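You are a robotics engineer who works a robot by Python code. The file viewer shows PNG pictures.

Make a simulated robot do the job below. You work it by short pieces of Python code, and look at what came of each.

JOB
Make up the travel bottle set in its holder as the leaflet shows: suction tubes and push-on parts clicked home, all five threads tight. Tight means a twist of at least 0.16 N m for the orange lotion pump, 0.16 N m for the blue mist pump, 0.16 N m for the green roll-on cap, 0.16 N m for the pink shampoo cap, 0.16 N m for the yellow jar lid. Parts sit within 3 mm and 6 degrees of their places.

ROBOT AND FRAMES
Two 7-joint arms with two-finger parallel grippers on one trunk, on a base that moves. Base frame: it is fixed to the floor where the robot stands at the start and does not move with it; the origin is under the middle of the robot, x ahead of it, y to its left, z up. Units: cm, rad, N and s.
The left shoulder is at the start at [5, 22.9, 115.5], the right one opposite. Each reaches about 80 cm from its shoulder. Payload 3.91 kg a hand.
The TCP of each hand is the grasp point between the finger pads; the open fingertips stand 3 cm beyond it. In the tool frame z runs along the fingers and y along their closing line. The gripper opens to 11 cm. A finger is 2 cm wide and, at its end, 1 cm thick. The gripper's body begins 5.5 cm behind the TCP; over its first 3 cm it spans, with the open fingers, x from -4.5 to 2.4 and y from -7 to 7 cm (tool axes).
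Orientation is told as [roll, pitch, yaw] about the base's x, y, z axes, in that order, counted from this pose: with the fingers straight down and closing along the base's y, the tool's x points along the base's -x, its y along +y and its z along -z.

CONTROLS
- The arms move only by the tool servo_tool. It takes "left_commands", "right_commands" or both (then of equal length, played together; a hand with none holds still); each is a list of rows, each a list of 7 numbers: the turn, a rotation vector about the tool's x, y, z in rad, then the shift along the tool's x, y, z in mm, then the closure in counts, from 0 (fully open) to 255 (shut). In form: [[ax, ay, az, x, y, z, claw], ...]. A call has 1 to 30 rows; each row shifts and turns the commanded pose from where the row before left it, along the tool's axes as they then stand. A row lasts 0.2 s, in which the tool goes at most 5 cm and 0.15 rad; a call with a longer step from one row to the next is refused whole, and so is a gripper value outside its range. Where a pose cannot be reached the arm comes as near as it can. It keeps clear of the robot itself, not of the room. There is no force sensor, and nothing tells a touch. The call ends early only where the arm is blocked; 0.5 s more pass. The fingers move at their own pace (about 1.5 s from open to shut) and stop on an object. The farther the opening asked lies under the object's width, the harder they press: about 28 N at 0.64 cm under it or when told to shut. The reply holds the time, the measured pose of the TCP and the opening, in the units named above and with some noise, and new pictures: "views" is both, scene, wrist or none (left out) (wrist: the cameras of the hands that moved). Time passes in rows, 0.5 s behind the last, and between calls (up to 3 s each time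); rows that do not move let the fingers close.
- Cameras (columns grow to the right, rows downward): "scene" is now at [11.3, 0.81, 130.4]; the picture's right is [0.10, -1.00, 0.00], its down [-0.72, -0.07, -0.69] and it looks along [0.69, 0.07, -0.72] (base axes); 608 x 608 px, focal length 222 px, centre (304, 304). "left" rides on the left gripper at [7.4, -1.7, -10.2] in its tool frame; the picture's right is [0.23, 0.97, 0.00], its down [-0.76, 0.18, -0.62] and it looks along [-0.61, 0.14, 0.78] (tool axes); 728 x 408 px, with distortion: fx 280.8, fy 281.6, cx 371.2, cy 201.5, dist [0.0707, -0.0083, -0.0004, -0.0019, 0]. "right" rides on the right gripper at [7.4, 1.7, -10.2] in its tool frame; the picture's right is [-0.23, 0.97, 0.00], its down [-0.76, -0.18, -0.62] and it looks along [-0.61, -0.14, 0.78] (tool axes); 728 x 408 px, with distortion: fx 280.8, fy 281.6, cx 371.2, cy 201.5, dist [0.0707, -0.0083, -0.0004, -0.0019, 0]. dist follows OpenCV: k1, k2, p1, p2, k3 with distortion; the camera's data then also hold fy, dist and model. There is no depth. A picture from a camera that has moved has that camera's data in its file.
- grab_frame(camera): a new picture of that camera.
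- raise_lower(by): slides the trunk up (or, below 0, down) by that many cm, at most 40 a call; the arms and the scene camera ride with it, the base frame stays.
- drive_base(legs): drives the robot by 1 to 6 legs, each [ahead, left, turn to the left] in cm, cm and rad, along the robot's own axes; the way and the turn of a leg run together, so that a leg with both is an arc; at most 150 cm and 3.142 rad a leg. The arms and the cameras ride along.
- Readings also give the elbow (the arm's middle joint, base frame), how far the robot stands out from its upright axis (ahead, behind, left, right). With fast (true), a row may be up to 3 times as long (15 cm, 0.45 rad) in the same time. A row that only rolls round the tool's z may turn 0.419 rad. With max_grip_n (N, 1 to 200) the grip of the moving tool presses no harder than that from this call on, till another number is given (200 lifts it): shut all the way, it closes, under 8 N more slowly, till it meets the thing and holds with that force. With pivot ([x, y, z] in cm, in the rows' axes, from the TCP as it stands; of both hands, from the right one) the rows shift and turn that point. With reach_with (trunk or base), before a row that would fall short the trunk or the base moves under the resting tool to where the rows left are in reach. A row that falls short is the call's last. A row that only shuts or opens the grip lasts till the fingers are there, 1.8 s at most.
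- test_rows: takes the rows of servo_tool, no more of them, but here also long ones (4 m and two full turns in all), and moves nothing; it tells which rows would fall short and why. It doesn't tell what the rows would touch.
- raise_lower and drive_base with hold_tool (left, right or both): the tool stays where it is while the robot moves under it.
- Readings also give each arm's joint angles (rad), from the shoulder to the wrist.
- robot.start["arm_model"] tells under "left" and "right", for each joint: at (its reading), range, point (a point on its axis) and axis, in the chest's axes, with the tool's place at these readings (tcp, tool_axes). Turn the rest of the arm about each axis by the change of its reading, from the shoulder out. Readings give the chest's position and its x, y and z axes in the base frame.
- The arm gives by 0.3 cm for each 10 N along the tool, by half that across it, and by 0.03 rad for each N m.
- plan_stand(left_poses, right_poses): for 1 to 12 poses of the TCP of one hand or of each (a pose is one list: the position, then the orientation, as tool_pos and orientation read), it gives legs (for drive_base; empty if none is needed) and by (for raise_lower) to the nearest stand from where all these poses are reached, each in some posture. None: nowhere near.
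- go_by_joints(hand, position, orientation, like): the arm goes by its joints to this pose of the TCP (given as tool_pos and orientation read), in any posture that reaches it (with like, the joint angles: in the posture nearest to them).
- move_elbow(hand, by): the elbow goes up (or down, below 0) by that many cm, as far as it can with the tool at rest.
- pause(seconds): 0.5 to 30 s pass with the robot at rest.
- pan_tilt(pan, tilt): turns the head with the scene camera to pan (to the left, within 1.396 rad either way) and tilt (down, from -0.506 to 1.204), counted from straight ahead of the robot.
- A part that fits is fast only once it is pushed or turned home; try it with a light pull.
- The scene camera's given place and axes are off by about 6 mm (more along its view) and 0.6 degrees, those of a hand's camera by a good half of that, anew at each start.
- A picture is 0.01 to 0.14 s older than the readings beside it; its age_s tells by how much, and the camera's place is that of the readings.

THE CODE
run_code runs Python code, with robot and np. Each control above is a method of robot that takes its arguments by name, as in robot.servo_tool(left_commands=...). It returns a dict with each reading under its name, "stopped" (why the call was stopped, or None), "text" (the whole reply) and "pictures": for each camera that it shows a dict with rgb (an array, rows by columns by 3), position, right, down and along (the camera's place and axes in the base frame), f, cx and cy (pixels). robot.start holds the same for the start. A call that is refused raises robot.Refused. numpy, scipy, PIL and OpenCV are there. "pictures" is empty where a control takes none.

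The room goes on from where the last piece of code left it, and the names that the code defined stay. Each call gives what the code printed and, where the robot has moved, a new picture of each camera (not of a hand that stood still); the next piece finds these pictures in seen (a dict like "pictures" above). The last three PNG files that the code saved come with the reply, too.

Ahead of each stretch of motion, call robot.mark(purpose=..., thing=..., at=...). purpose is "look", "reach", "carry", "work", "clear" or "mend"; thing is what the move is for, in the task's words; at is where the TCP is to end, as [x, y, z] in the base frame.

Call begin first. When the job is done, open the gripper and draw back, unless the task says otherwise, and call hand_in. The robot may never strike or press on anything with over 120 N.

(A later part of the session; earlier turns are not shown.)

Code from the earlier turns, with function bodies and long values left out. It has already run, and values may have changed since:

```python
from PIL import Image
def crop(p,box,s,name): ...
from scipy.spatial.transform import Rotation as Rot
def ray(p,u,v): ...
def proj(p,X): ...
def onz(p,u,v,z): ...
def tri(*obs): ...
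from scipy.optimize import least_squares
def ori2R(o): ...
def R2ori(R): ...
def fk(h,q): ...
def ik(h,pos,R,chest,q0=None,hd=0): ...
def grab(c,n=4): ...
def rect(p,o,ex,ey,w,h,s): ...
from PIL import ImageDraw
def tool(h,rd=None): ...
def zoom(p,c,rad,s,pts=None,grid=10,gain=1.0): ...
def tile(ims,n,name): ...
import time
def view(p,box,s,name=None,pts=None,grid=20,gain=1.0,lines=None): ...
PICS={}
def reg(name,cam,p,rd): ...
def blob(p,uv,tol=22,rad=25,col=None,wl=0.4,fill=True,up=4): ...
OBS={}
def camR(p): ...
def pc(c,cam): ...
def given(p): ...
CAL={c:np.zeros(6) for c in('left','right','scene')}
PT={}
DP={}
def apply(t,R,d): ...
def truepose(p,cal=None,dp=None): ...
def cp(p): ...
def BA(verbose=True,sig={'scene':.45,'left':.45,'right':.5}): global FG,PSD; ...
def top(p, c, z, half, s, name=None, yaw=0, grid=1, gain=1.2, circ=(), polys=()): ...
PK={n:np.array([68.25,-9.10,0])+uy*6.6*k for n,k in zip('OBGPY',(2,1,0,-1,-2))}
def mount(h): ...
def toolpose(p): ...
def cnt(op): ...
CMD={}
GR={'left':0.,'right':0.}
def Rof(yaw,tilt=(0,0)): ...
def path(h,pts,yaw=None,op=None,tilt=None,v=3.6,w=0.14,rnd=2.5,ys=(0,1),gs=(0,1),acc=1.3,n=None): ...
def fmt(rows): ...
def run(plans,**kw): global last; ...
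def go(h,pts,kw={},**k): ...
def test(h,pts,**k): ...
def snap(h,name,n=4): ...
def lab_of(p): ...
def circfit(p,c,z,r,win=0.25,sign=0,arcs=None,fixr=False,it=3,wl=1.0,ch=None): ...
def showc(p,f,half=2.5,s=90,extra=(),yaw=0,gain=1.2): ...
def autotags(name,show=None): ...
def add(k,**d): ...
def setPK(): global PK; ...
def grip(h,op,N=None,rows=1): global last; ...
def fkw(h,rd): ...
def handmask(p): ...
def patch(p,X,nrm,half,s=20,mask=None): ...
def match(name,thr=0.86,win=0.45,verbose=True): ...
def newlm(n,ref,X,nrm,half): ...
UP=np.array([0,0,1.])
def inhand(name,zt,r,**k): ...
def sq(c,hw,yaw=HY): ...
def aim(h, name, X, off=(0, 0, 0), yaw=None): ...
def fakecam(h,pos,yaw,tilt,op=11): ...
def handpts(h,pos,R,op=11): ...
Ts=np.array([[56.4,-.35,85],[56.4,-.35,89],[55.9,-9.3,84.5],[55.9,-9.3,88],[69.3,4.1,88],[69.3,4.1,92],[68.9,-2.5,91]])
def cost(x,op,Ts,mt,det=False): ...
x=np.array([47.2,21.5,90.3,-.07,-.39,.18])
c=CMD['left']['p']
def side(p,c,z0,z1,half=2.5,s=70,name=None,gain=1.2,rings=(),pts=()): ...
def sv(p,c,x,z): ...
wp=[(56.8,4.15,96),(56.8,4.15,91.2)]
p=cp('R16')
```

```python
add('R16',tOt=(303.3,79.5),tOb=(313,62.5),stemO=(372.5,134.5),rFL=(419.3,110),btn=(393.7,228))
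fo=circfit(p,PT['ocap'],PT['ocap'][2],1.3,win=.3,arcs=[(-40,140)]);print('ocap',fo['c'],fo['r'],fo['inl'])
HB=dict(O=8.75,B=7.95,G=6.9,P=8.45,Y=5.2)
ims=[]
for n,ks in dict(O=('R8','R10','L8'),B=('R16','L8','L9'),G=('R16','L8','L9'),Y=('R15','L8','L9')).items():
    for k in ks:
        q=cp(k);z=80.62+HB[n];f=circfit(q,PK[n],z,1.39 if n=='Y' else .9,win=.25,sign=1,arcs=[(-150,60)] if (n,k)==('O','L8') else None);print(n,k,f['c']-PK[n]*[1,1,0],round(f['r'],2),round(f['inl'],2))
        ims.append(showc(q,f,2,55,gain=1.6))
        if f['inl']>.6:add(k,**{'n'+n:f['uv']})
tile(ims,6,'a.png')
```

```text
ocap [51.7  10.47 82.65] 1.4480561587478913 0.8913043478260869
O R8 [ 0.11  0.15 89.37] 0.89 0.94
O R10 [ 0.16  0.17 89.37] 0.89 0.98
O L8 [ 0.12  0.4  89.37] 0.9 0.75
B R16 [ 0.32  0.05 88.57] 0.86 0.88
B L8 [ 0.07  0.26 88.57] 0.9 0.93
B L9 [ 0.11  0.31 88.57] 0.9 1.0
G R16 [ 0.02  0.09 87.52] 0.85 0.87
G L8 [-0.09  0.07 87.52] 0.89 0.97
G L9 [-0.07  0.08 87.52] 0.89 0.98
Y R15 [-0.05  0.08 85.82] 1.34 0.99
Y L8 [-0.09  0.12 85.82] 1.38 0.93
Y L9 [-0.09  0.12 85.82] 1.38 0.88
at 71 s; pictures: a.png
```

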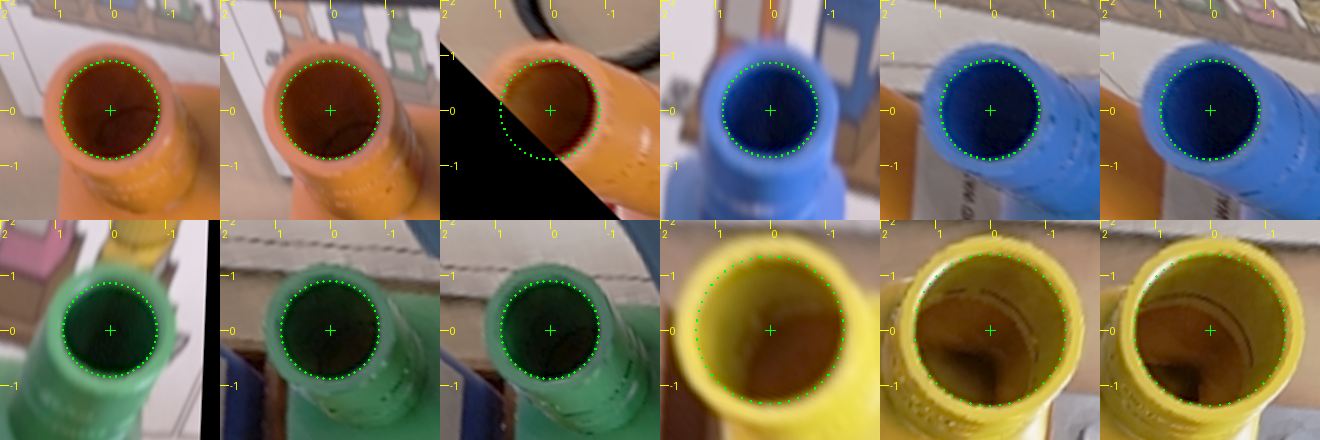

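```python
t0=time.time();BA(False);print(time.time()-t0);setPK()
for c in CAL:print(c,CAL[c][:3],CAL[c][3:]*1000)
for n in 'OBGY':print(n,PT['n'+n],PT['n'+n]-PK[n],PSD['n'+n],HB[n])
for n in('tOt','tOb','stemO','tBt','tBb','stemB','btn'):print(n,PT[n],PSD[n])
print(DP['R16']);t,R=toolpose('R16');print(t,R.T@(PT['stemO']-t))
p=cp('R16');f=circfit(p,PT['stemO'],84.3,1.55,win=.15,arcs=[(-50,150)]);print(f['c'],f['r'],f['inl'])
tile([showc(p,f,2.2,90),side(p,PT['stemO'],82,87,2.2,90,rings=[(1.55,82.75),(1.55,84.3),(.4,86.3)])],2,'a.png')
```

```text
13.217223405838013
left [ 0.41 -0.11  0.01] [-6.55 -5.43 -3.44]
right [-0.06  0.11  0.21] [-2.03  0.86  6.81]
scene [ 0.56 -0.46  0.53] [ -3.12   7.08 -12.46]
O [69.26  4.13 89.58] [-0.02  0.05  8.9 ] [0.05 0.04 0.09] 8.75
B [68.81 -2.49 88.79] [-0.06  0.02  8.11] [0.04 0.03 0.09] 7.95
G [68.36 -9.05 87.56] [-0.1   0.05  6.88] [0.04 0.03 0.09] 6.9
Y [ 67.59 -22.18  85.77] [-0.06  0.09  5.09] [0.05 0.04 0.1 ] 5.2
tOt [56.47 -0.35 86.07] [0.04 0.03 0.08]
tOb [56.43 -0.35 82.8 ] [0.04 0.03 0.09]
stemO [56.74  4.13 86.35] [0.04 0.03 0.09]
tBt [55.88 -9.31 85.23] [0.04 0.03 0.08]
tBb [55.9  -9.31 82.83] [0.04 0.03 0.09]
stemB [56.16 -4.82 86.14] [0.04 0.03 0.08]
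btn [65.52 13.05 81.28] [0.05 0.04 0.1 ]
[-0.04 -0.05 -0.02 -0.    0.   -0.  ]
[57.02  4.29 91.11] [0.32 0.11 4.76]
[56.85  4.19 84.3 ] 1.5150616590484138 0.86
at 71 s; pictures: a.png
```

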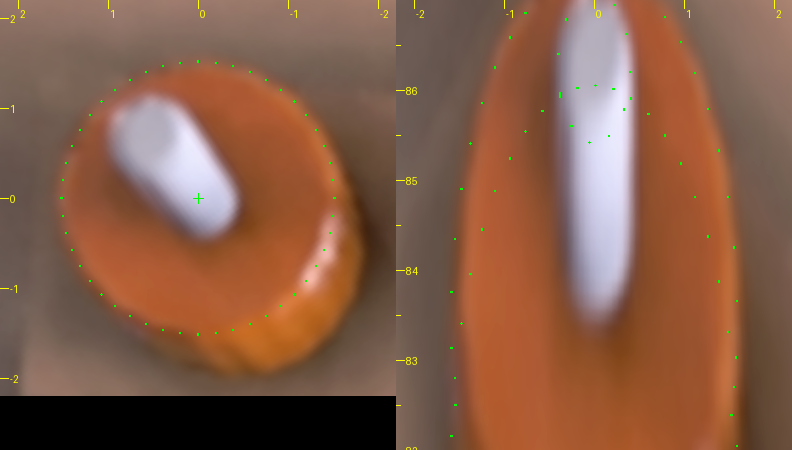

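```python
g=aim('right','R16',[56.8,4.15,86.1])
go('right',[g+[0,0,2.2],g],v=2,op=4.2,rnd=.6)
grip('right',0,N=25)
snap('right','R17');match('R17')
t,R=toolpose('R17');print(t);zO=t[2]
robot.mark(purpose='carry',thing='orange lotion pump',at=[56.47,-.35,90])
c=CMD['right']['p']
go('right',[c+[0,0,5.5]],v=2,acc=.7)
snap('right','R18');match('R18');snap('left','L11');match('L11')
t,R=toolpose('R18');print(t)
tile([side(cp('L11'),t,82,93,3,70)],1,'a.png')
```

```text
right t=72.1 n 4 cmd [56.58  4.01 86.19] yaw 0.850 read-cmd [0.35 0.09 0.24] [ 3. -3.  2.] open 4.19 q [1.332, -0.019, -1.639, 1.58, -1.815, 1.508, -2.443]
right grip t=72.9 open 3.01 read-cmd [0.36 0.08 0.22] None
R17 tool-cmd [0.34 0.09 0.23]
R17 1 []
[56.93  4.1  86.42]
right t=74.4 n 5 cmd [56.58  4.01 91.69] yaw 0.850 read-cmd [0.22 0.24 0.15] [ 3. -5.  2.] open 3.01 q [1.419, -0.019, -1.559, 1.625, -1.724, 1.592, -2.419]
R18 tool-cmd [0.18 0.17 0.13]
R18 4 ['pink']
L11 tool-cmd [-0.07  0.01 -0.16]
L11 1 ['pink']
[56.77  4.19 91.82]
at 74 s; pictures: scene, right, a.png
```

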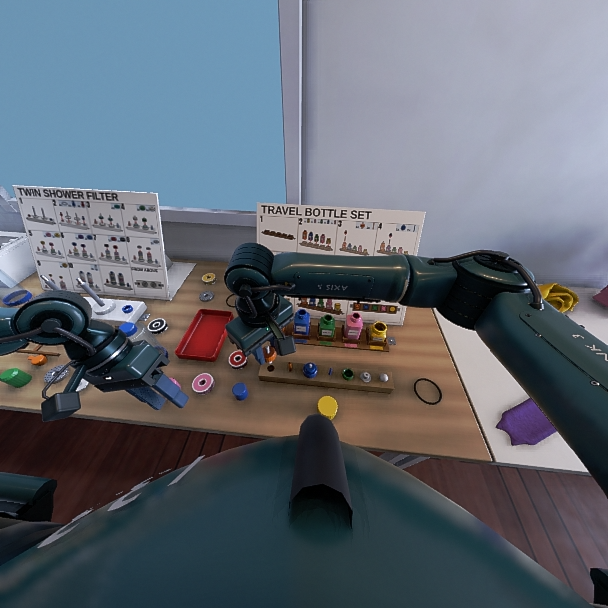

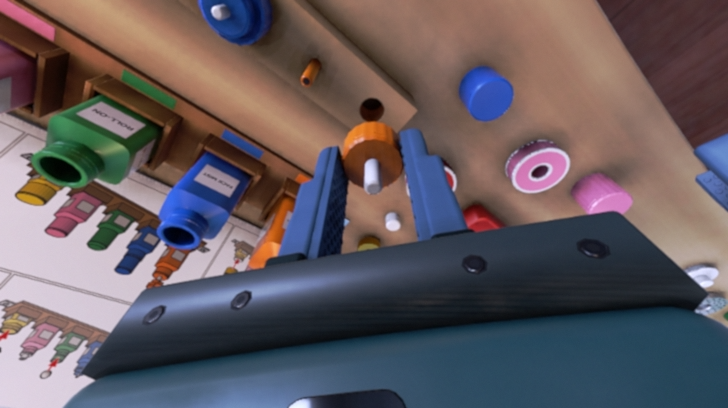

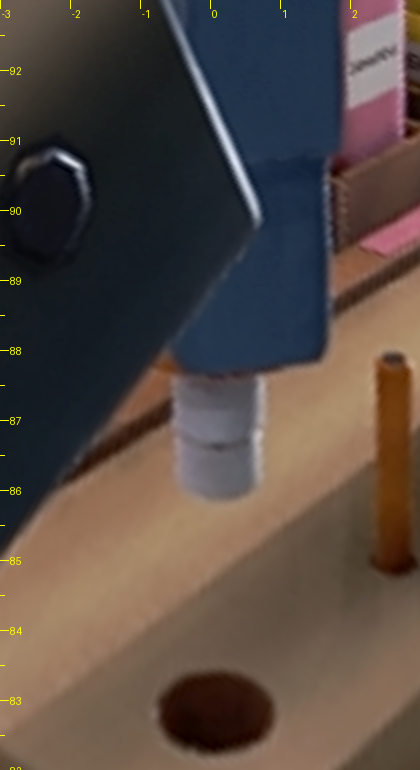

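```python
def locate(name,verbose=True):
    # pose of one picture from known points only
    p=PICS[name];ns=[n for n in OBS if name in OBS[n] and n in PT and len(OBS[n])>=3]
    X=np.array([PT[n] for n in ns]).reshape(-1,3);uv=np.array([OBS[n][name] for n in ns]).reshape(-1,2);t0,R0_=apply(*given(p),CAL[p['cam']])
    def f(e):
        d=(pc((X-t0-e[:3])@(Rot.from_rotvec(e[3:]).as_matrix()@R0_),p['cam'])-uv)/.5;d=d/(1+(d**2).sum(1,keepdims=True)/6)**.25
        return np.r_[d.ravel(),e[:3]/.09,e[3:]/.0015]
    s=least_squares(f,np.zeros(6));DP[name]=s.x
    if verbose:print(name,'n',len(ns),'dp',s.x[:3],'rms %.2f'%(np.sqrt((s.fun[:-6]**2).mean())*.5 if ns else 0))
def look(h,name,tags=True):
    snap(h,name)
    if tags:autotags(name)
    match(name);locate(name);return cp(name)
# more patches for the rack area
for n,ref,hf in(('hous','L4',1.0),):pass
newlm('ocapT','R16',np.r_[51.7,10.47,82.65],UP,1.7)
match('R18');match('R17');locate('R18');locate('R17')
p=cp('R18');t,R=toolpose('R18');zc=86.42-84.33
f=inhand('R18',zc,1.5,win=.15,arcs=[(0,100),(190,270)]);print(f['tool'],f['r'],f['inl'])
f2=inhand('R18',86.42-86.35,.35,win=.15,arcs=[(-60,150)]);print(f2['tool'],f2['r'],f2['inl'])
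tile([showc(p,f,2.2,90,yaw=.85),showc(p,f2,1.1,180,yaw=.85)],2,'b.png')
held=np.array([(f['tool'][0]+f2['tool'][0])/2,0,0])
g=aim('right','R18',np.r_[PT['tOt'][:2],92.25],off=held)
go('right',[CMD['right']['p']+[0,0,.7],g+[0,0,.2],g],v=1.5,acc=.6,rnd=.4)
p=look('right','R19');q=look('left','L12')
t,R=toolpose('R19');sp=t+R@(held+[0,0,5.65]);print('socket',sp,'tube',PT['tOt'])
tile([side(q,PT['tOt'],82,89,2,100,pts=[PT['tOt'],PT['tOb'],sp]),view(p,(322,70,422,210),5,pts=proj(p,[PT['tOt'],PT['tOb'],sp]),grid=10)],2,'a.png')
```

```text
R18 5 ['pink', 'ocapT']
R17 2 ['ocapT']
R18 n 5 dp [0. 0. 0.] rms 0.12
R17 n 2 dp [ 0.   -0.02 -0.11] rms 0.10
[-0.08  0.    2.09] 1.45379656961584 0.782608695652174
[0.08 0.02 0.07] 0.4201241688169807 0.9245283018867925
right t=76.0 n 6 cmd [56.29 -0.53 92.12] yaw 0.850 read-cmd [-0.1   0.09  0.1 ] [ 5. -4.  2.] open 3.01 q [1.391, 0.133, -1.541, 1.782, -1.747, 1.611, -2.416]
R19 tool-cmd [-0.02  0.06  0.07]
R19 [('tagP', [1.0, 0.7]), ('tagG', [0.1, 0.3])]
R19 2 ['pink', 'ocapT']
R19 n 4 dp [-0.02 -0.03  0.01] rms 0.20
L12 tool-cmd [-0.07  0.   -0.17]
L12 [('tagG', [-0.7, -0.0])]
L12 1 ['pink']
L12 n 2 dp [ 0.02  0.02 -0.02] rms 0.06
socket [56.27 -0.48 86.55] tube [56.47 -0.35 86.07]
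at 76 s; pictures: scene, right, b.png, a.png
```

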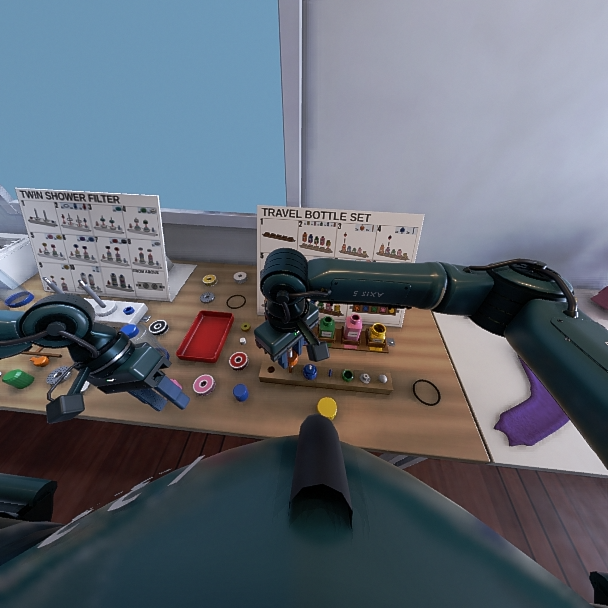

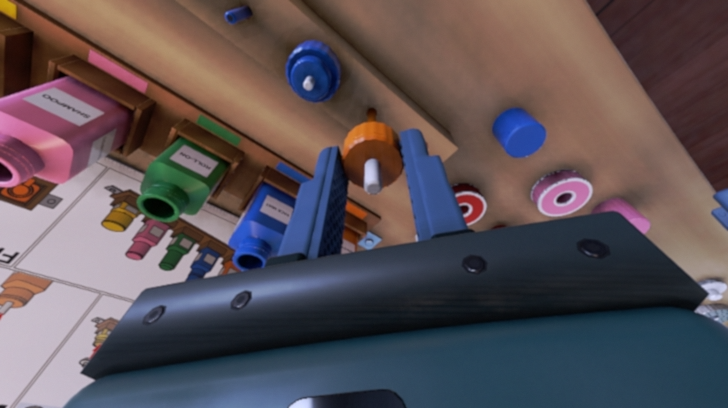

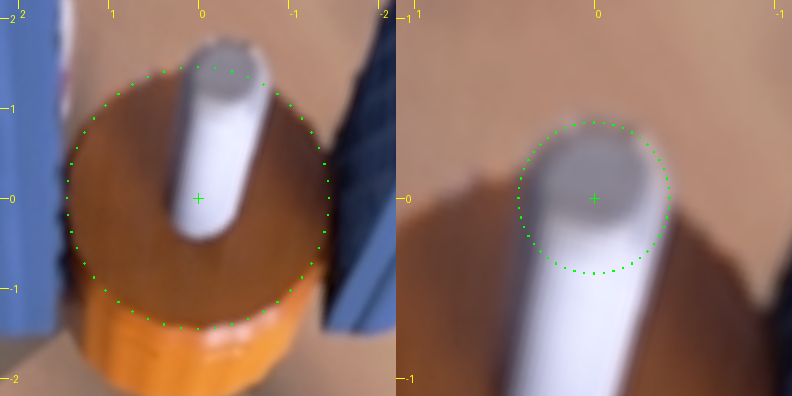

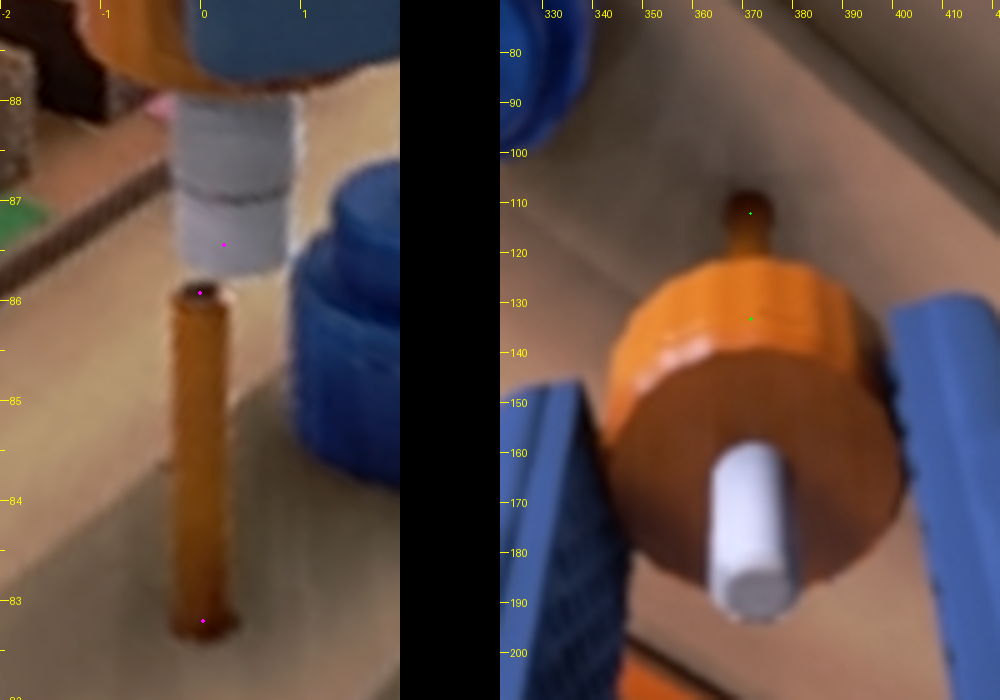

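```python
def sideex(p,c):
    d=np.array(c[:2])-p['position'][:2];d/=np.linalg.norm(d);return np.array([d[1],-d[0],0])
ex=sideex(q,PT['tOt']);ty=R[:,1]*[1,1,0]
d=np.linalg.solve(np.array([ex[:2],ty[:2]]),[-.33,-.05]);print(ex,ty,d)
go('right',[CMD['right']['p']+np.r_[d,-.3]],v=.4,acc=.3)
p=look('right','R20');q=look('left','L13')
t,R=toolpose('R20');sp=t+R@(held+[.09,0,5.65]);print('socket',sp,'tube',PT['tOt'],'tool-frame diff',R.T@(PT['tOt']-sp))
tile([side(q,PT['tOt'],84,88.5,1.5,110,pts=[PT['tOt'],sp]),view(p,(342,90,402,160),7,pts=proj(p,[PT['tOt'],PT['tOb'],sp]),grid=10)],2,'a.png')
```

```text
[-0.86 -0.51  0.  ] [-0.75  0.66 -0.  ] [0.26 0.22]
right t=76.6 n 2 cmd [56.54 -0.31 91.82] yaw 0.850 read-cmd [0.03 0.03 0.12] [ 5. -4.  2.] open 3.01 q [1.388, 0.124, -1.545, 1.759, -1.752, 1.604, -2.428]
R20 tool-cmd [0.06 0.05 0.11]
R20 [('tagP', [-0.0, 0.0]), ('tagG', [-0.4, -0.1])]
R20 2 ['pink', 'ocapT']
R20 n 4 dp [ 0.03 -0.   -0.03] rms 0.23
L13 tool-cmd [-0.07  0.01 -0.16]
L13 [('tagY', [-0.5, 0.2]), ('tagG', [-0.7, -0.0])]
L13 1 ['pink']
L13 n 3 dp [ 0.01  0.02 -0.02] rms 0.12
socket [56.6  -0.31 86.24] tube [56.47 -0.35 86.07] tool-frame diff [0.12 0.08 0.17]
at 77 s; pictures: scene, right, a.png
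```

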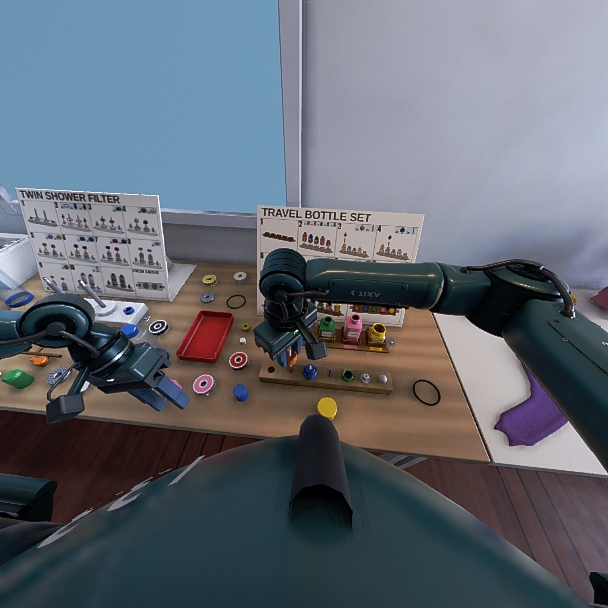

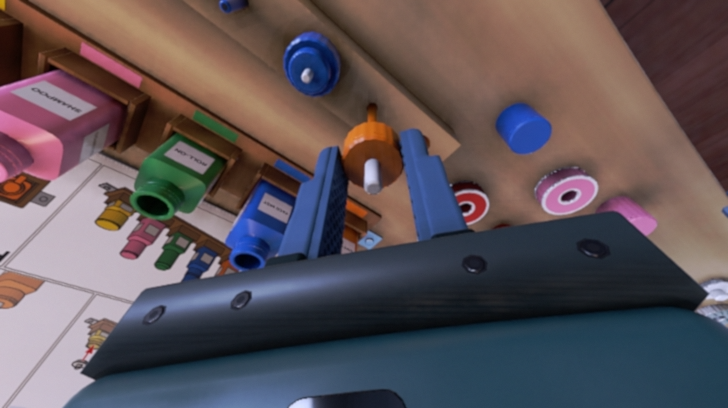

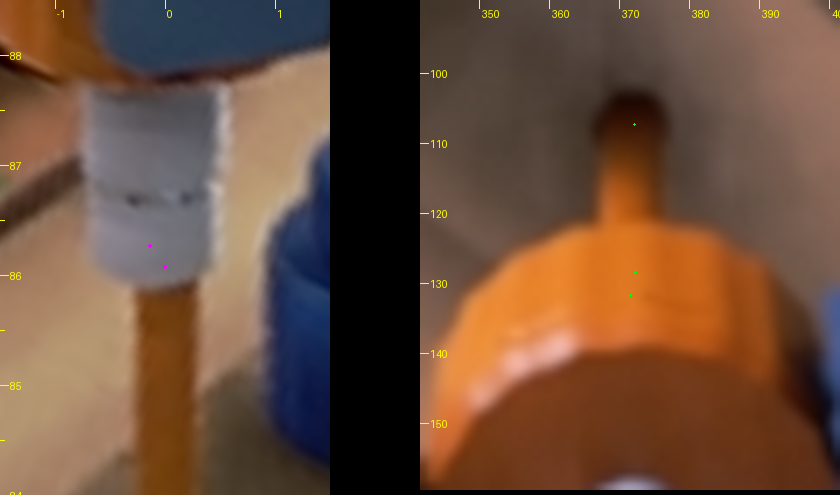

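```python
robot.mark(purpose='work',thing='orange suction tube',at=[56.47,-.35,90.9])
d=np.linalg.solve(np.array([ex[:2],ty[:2]]),[.08,.04])
c=CMD['right']['p']+np.r_[d,0]
go('right',[c+[0,0,-.08],c+[0,0,-.7]],v=.3,acc=.2,rnd=.05)
p=look('right','R21');q=look('left','L14')
t,R=toolpose('R21');sp=t+R@(held+[.09,0,5.65]);print('socket',sp,'tube',PT['tOt'],'tool-frame diff',R.T@(PT['tOt']-sp))
tile([side(q,PT['tOt'],82.3,88.5,1.5,90,pts=[PT['tOt'],sp]),view(p,(342,90,402,170),7,pts=proj(p,[PT['tOt'],PT['tOb'],sp]),grid=10)],2,'a.png')
```

```text
right t=77.8 n 4 cmd [56.46 -0.34 91.12] yaw 0.850 read-cmd [0.29 0.14 0.19] [ 3. -3.  2.] open 3.01 q [1.377, 0.122, -1.557, 1.756, -1.765, 1.593, -2.429]
R21 tool-cmd [0.2  0.12 0.15]
R21 [('tagP', [-0.4, 0.8]), ('tagG', [-0.9, 0.6])]
R21 2 ['pink', 'ocapT']
R21 n 4 dp [-0.03 -0.01 -0.06] rms 0.26
L14 tool-cmd [-0.07  0.01 -0.16]
L14 [('tagY', [-0.4, 0.2]), ('tagG', [-0.6, 0.0])]
L14 1 ['pink']
L14 n 3 dp [ 0.01  0.02 -0.02] rms 0.12
socket [56.59 -0.28 85.55] tube [56.47 -0.35 86.07] tool-frame diff [ 0.13  0.04 -0.52]
at 78 s; pictures: scene, right, a.png
```

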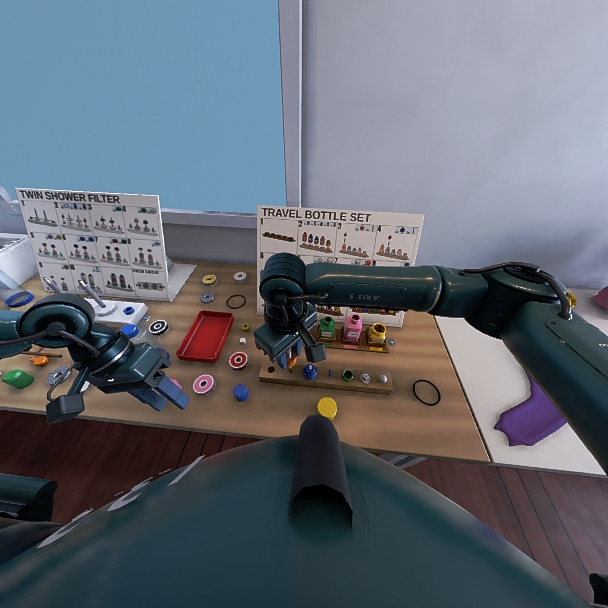

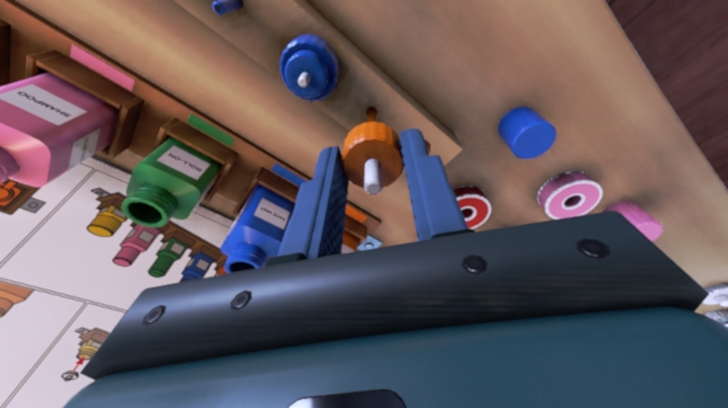

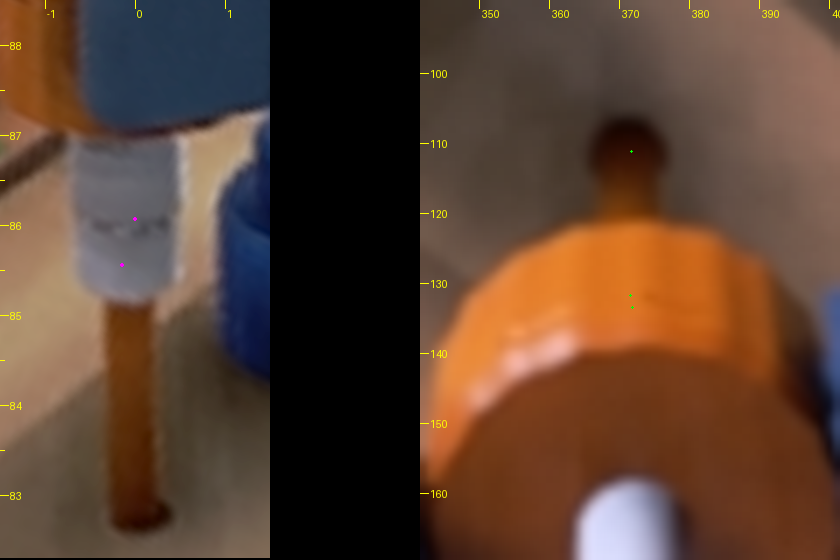

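```python
c=CMD['right']['p']
go('right',[c+[-.03,-.02,-.9]],v=.3,acc=.2)
p=look('right','R22');q=look('left','L15')
t,R=toolpose('R22');sp=t+R@(held+[.09,0,5.65]);print('socket',sp)
f=inhand('R22',zc,1.45,win=.15,arcs=[(0,100),(190,270)]);print(f['tool'],f['r'],f['inl'])
tile([side(q,PT['tOt'],82.3,88.5,1.5,90,pts=[PT['tOt'],sp]),view(p,(332,100,412,200),5,pts=proj(p,[PT['tOt'],PT['tOb'],sp]),grid=10)],2,'a.png')
```

```text
right t=79.0 n 5 cmd [56.43 -0.36 90.22] yaw 0.850 read-cmd [0.11 0.19 0.72] [ 6. -5. -0.] open 3.01 q [1.374, 0.127, -1.56, 1.759, -1.772, 1.587, -2.429]
R22 tool-cmd [0.08 0.21 0.74]
R22 [('tagP', [2.9, 0.4]), ('tagG', [1.6, 0.1])]
R22 1 ['ocapT']
R22 n 3 dp [ 0.03 -0.09  0.01] rms 0.22
L15 tool-cmd [-0.13  0.01 -0.16]
L15 [('tagY', [-0.5, 0.3]), ('tagG', [-0.7, 0.1])]
L15 1 ['pink']
L15 n 3 dp [ 0.01  0.02 -0.02] rms 0.13
socket [56.53 -0.29 85.31]
[-0.09  0.    2.09] 1.4558250668747794 0.8260869565217391
at 79 s; pictures: scene, a.png
```

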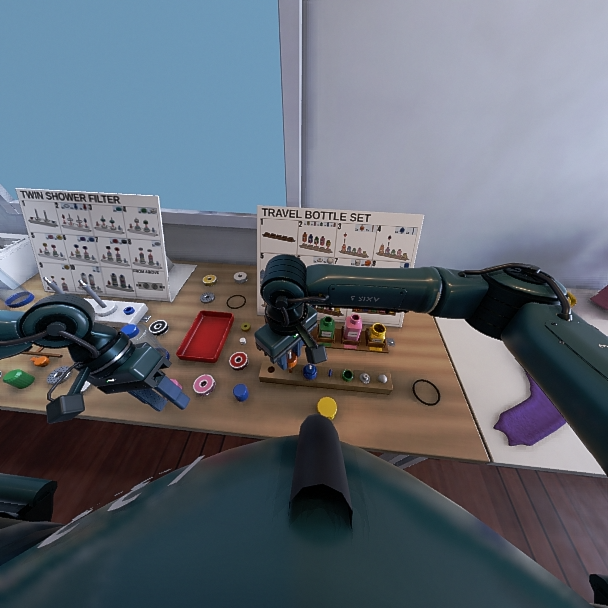

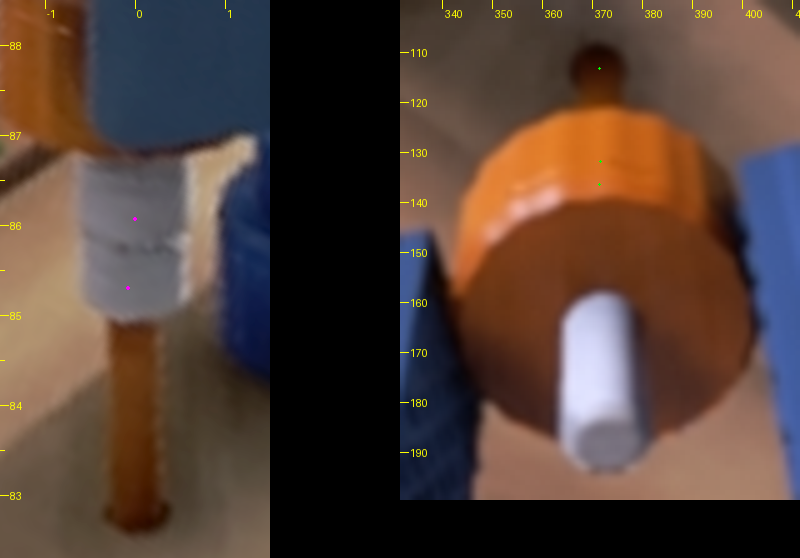

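```python
c=CMD['right']['p']
go('right',[c+[0,0,-.3]],v=.3,acc=.3)
q=look('left','L16');im1=side(q,PT['tOt'],82.3,88.5,1.5,90)
robot.mark(purpose='carry',thing='orange lotion pump with its suction tube',at=[69.26,4.13,91.5])
go('right',[np.r_[c[:2],94.8]],v=1.5,acc=.6)
p=look('right','R23');q=look('left','L17')
t,R=toolpose('R23');sp=t+R@(held+[.09,0,5.65]);print('socket',sp)
tile([im1,side(q,PT['tOt'],82.3,91,1.5,90,pts=[sp,t+R@(held+[.09,0,10.5])]),view(p,(332,70,412,200),6,pts=proj(p,[t+R@(held+[.09,0,10.5])]),grid=10)],3,'a.png')
```

```text
right t=79.5 n 1 cmd [56.43 -0.36 89.92] yaw 0.850 read-cmd [0.04 0.2  0.92] [ 6. -8. -0.] open 3.04 q [1.37, 0.127, -1.564, 1.758, -1.777, 1.583, -2.431]
L16 tool-cmd [-0.14 -0.   -0.16]
L16 [('tagY', [-0.4, 0.2]), ('tagG', [-0.7, 0.0])]
L16 1 ['pink']
L16 n 3 dp [ 0.01  0.03 -0.02] rms 0.15
right t=81.0 n 6 cmd [56.43 -0.36 94.8 ] yaw 0.850 read-cmd [-0.    0.27  0.21] [ 3. -5. -0.] open 3.0 q [1.438, 0.122, -1.499, 1.778, -1.691, 1.649, -2.412]
R23 tool-cmd [0.   0.24 0.16]
R23 [('tagP', [2.6, 2.1]), ('tagG', [1.3, 1.4]), ('tagB', [1.0, 1.1])]
R23 4 ['pink', 'ocapT']
R23 n 7 dp [-0.03 -0.11 -0.  ] rms 0.16
L17 tool-cmd [-0.07  0.   -0.14]
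L17 [('tagY', [-0.6, 0.2]), ('tagG', [-0.7, 0.1])]
L17 1 ['pink']
L17 n 3 dp [ 0.01  0.02 -0.02] rms 0.10
socket [56.37 -0.29 89.31]
at 81 s; pictures: scene, right, a.png
```

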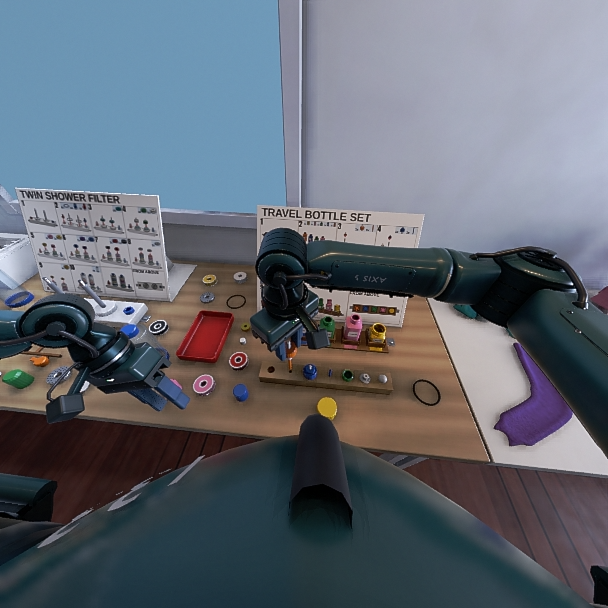

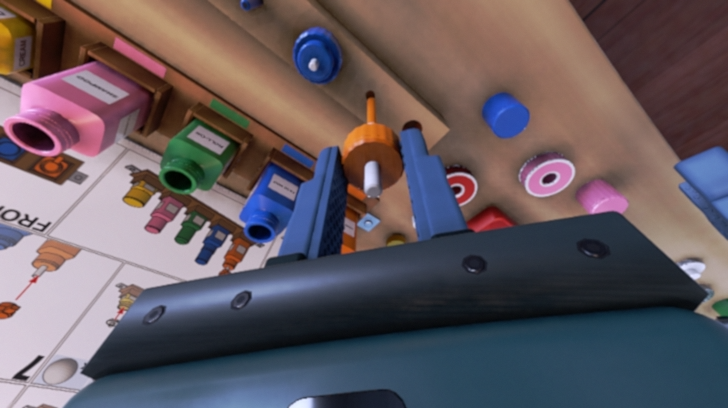

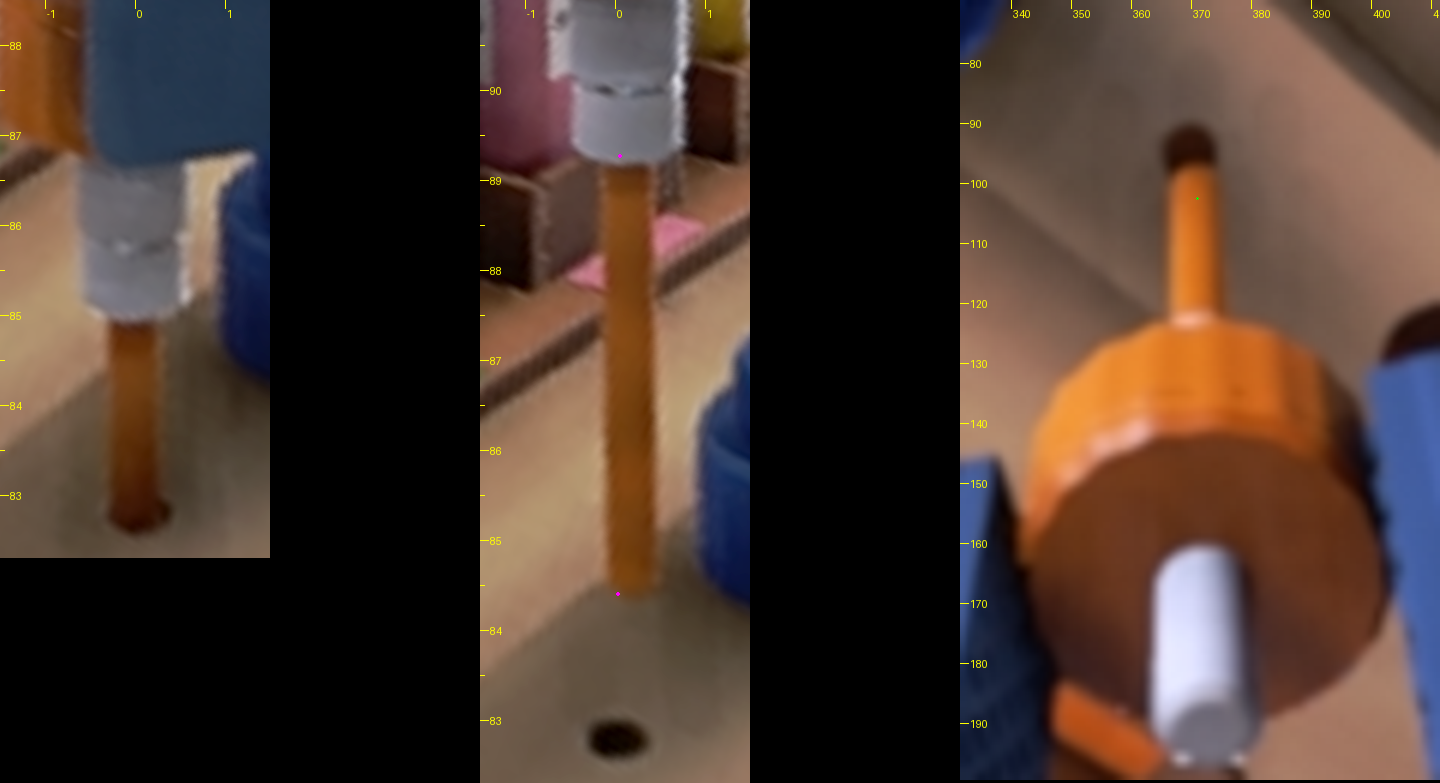

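```python
for rows in([[0,0,.35,0,0,.2,255]]*3,[[0,0,.35,.3,.3,.2,255]]*3):
    try: print(robot.test_rows(right_commands=rows)['text'])
    except Exception as e: print('ref',e)
held=np.array([.1,0,0])
g=aim('right','R23',np.r_[PT['nO'][:2],99.6],off=held)
c=CMD['right']['p']
go('right',[np.r_[c[:2],101.2],g+[0,0,1.6],g],rnd=1.0,v=3)
p=look('right','R24')
f=circfit(p,PT['nO'],89.5,.88,win=.2,sign=1,arcs=[(70,380)]);print(f['c'],f['r'],f['inl'])
t,R=toolpose('R24');print('tool',t,'neck in tool',R.T@(f['c']-t))
tile([showc(p,f,2.5,90,yaw=.85),view(p,(322,60,422,210),3)],2,'a.png')
```

```text
every row is in reach
every row is in reach
right t=83.2 n 9 cmd [69.36  4.08 99.44] yaw 0.850 read-cmd [ 0.17 -0.    0.23] [1. 2. 1.] open 3.0 q [1.562, -0.15, -1.45, 1.042, -1.639, 1.67, -2.871]
R24 tool-cmd [0.23 0.12 0.21]
R24 [('tagO', [-0.3, 0.1])]
R24 12 ['red']
R24 n 13 dp [-0.03  0.   -0.02] rms 0.14
[69.35  4.13 89.5 ] 0.8931835150232028 0.8205128205128205
tool [69.57  4.2  99.63] neck in tool [ 0.18  0.09 10.13]
at 83 s; pictures: scene, right, a.png
```

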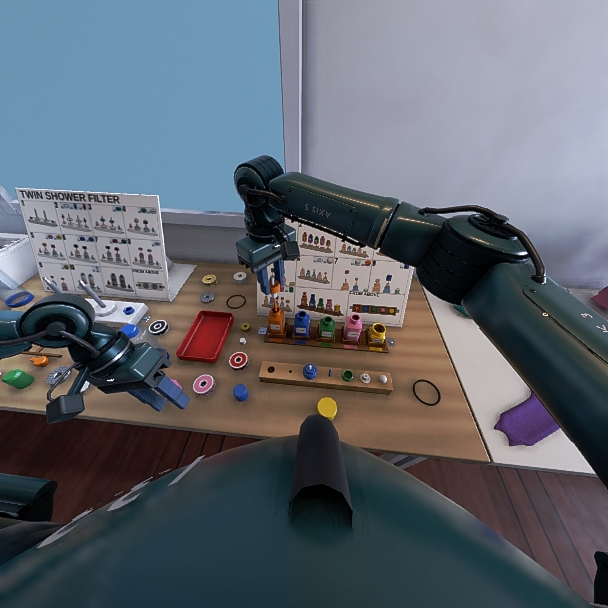

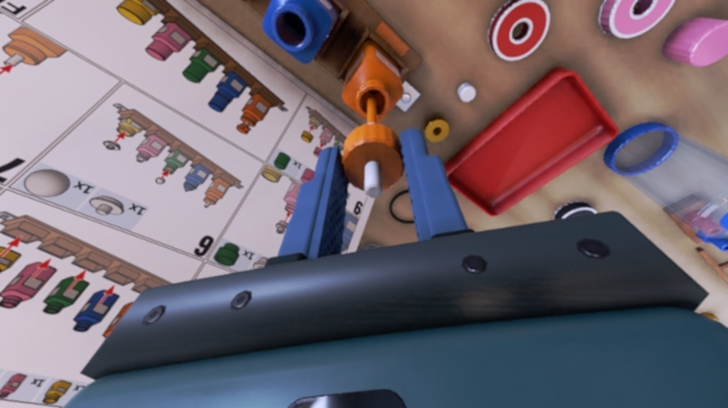

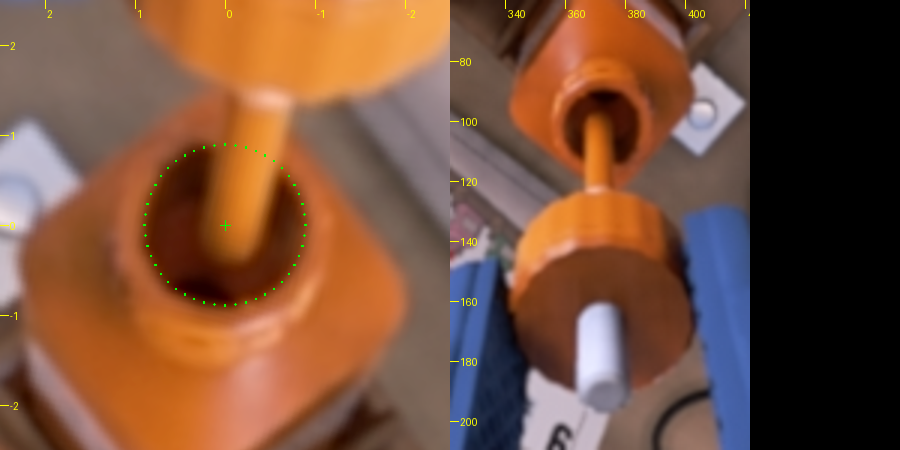

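```python
add('R24',nO=f['uv']);NO=np.array([69.31,4.13,89.5])
g=aim('right','R24',np.r_[NO[:2],93.35],off=held)
go('right',[g+[0,0,4],g],v=1.6,acc=.6,rnd=.5)
p=look('right','R25')
t,R=toolpose('R25');print('tool',t,'neck in tool',R.T@(NO-t))
s_=snap('scene','S2');
view(s_,(250,270,310,345),9,'a.png',grid=10)
```

```text
right t=84.7 n 6 cmd [69.17  4.09 93.16] yaw 0.850 read-cmd [0.04 0.09 0.1 ] [-1.  1.  1.] open 3.0 q [1.461, -0.141, -1.524, 1.058, -1.695, 1.571, -2.862]
R25 tool-cmd [0.1  0.08 0.11]
R25 []
R25 13 ['red']
R25 n 13 dp [-0.01  0.04  0.  ] rms 0.15
tool [69.27  4.2  93.28] neck in tool [ 0.03 -0.08  3.78]
at 85 s; pictures: scene, right, a.png
```

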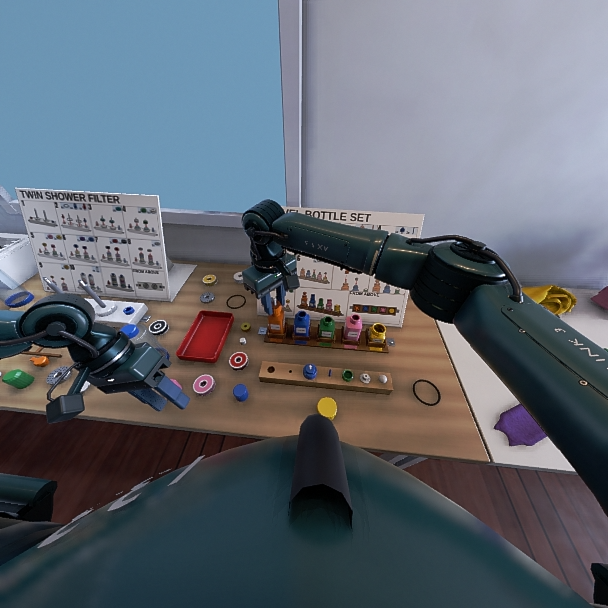

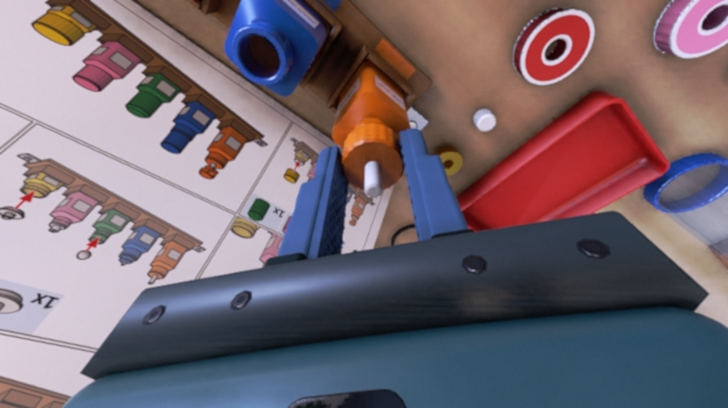

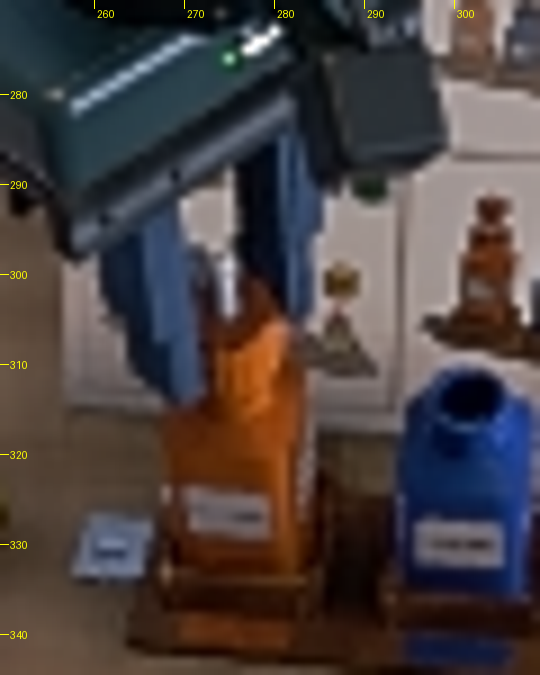

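```python
robot.mark(purpose='work',thing='orange lotion pump',at=[69.3,4.13,91.7])
c=CMD['right']['p']+[.06,-.02,0]
go('right',[c+[0,0,-1.3]],v=.4,acc=.3)
p=look('right','R26');t,R=toolpose('R26');print('tool',t,'neck in tool',R.T@(NO-t))
```

```text
right t=86.1 n 5 cmd [69.23  4.07 91.86] yaw 0.850 read-cmd [0.13 0.   0.41] [ 1. -1.  1.] open 3.0 q [1.443, -0.143, -1.536, 1.049, -1.705, 1.552, -2.868]
R26 tool-cmd [0.14 0.05 0.41]
R26 []
R26 11 ['red']
R26 n 11 dp [-0.06  0.04 -0.02] rms 0.16
tool [69.31  4.16 92.25] neck in tool [ 0.02 -0.02  2.75]
at 86 s; pictures: scene, right
```

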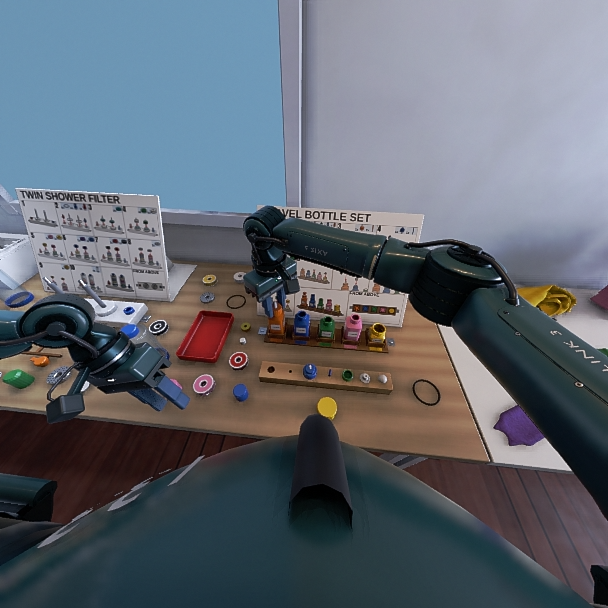

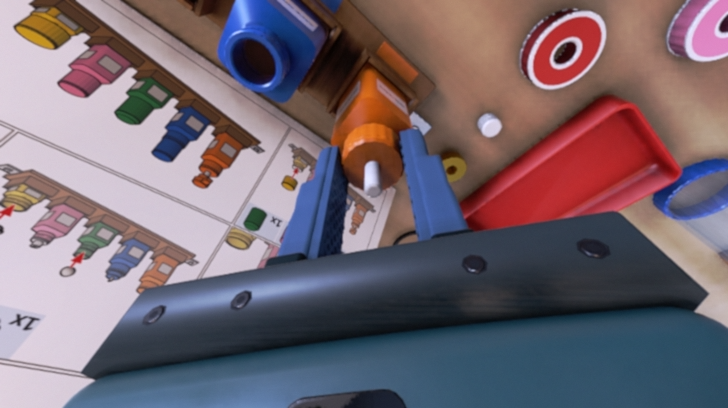

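```python
def turn(h,ang,dz,step=.3,cen=(0,0),**kw):
    # clockwise from above by ang, sinking by dz; cen = turning axis in the tool frame
    c=CMD[h];n=int(np.ceil(abs(ang)/step))+1;wt=np.minimum(np.minimum(np.arange(1,n+1),np.arange(n,0,-1)),2.);s=np.r_[0,np.cumsum(wt)/wt.sum()]
    cen=np.r_[cen,0.];Rs=[Rof(c['yaw']-ang*a,c['tilt']) for a in s];ax=c['p']+Rs[0]@cen
    P_=[ax-R_@cen-[0,0,dz*a] for R_,a in zip(Rs,s)]
    rows=np.array([np.r_[Rot.from_matrix(Rs[i].T@Rs[i+1]).as_rotvec(),10*Rs[i].T@(P_[i+1]-P_[i]),GR[h]] for i in range(n)])
    return run({h:(rows,dict(p=P_[-1],yaw=c['yaw']-ang,tilt=c['tilt']),GR[h])},**kw)
try: turn('right',3.0,.12)
except robot.Refused as e:
    print('refused',e);turn('right',3.0,.12,step=.145)
p=look('right','R27');t,R=toolpose('R27');print('tool',t,'neck in tool',R.T@(NO-t))
```

```text
right t=88.7 n 11 cmd [69.23  4.07 91.74] yaw -2.150 read-cmd [0.04 0.03 0.45] [-1.  3.  2.] open 2.99 q [1.363, -0.152, -1.4, 1.045, -1.848, 1.641, 0.108]
R27 tool-cmd [ 0.08 -0.02  0.42]
R27 []
R27 11 ['red', 'pink']
R27 n 11 dp [-0.1   0.01 -0.07] rms 0.43
tool [69.22  4.06 92.09] neck in tool [0.11 0.05 2.59]
at 89 s; pictures: scene, right
```

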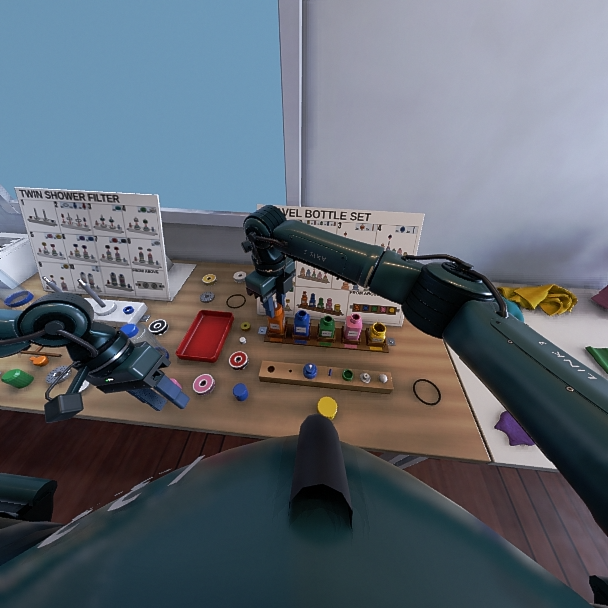

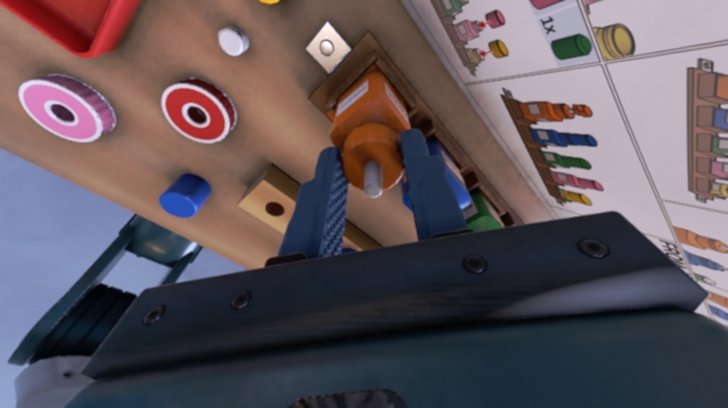

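```python
turn('right',2.75,.12)
p=look('right','R28');t,R=toolpose('R28');print('tool',t,'neck in tool',R.T@(NO-t))
tile([view(cp(k),(332,100,412,200),5,grid=10,gain=1.4) for k in('R26','R27','R28')],3,'a.png')
```

```text
right t=91.3 n 11 cmd [69.23  4.07 91.62] yaw -4.900 read-cmd [0.03 0.06 0.21] [ 1. -1. -1.] open 2.99 q [1.22, -0.192, -1.166, 1.051, -2.117, 1.778, 2.803]
R28 tool-cmd [0.03 0.04 0.25]
R28 []
R28 14 ['red', 'pink']
R28 n 14 dp [0.01 0.06 0.1 ] rms 0.23
tool [69.27  4.17 91.98] neck in tool [ 0.03 -0.04  2.48]
at 91 s; pictures: scene, right, a.png
```

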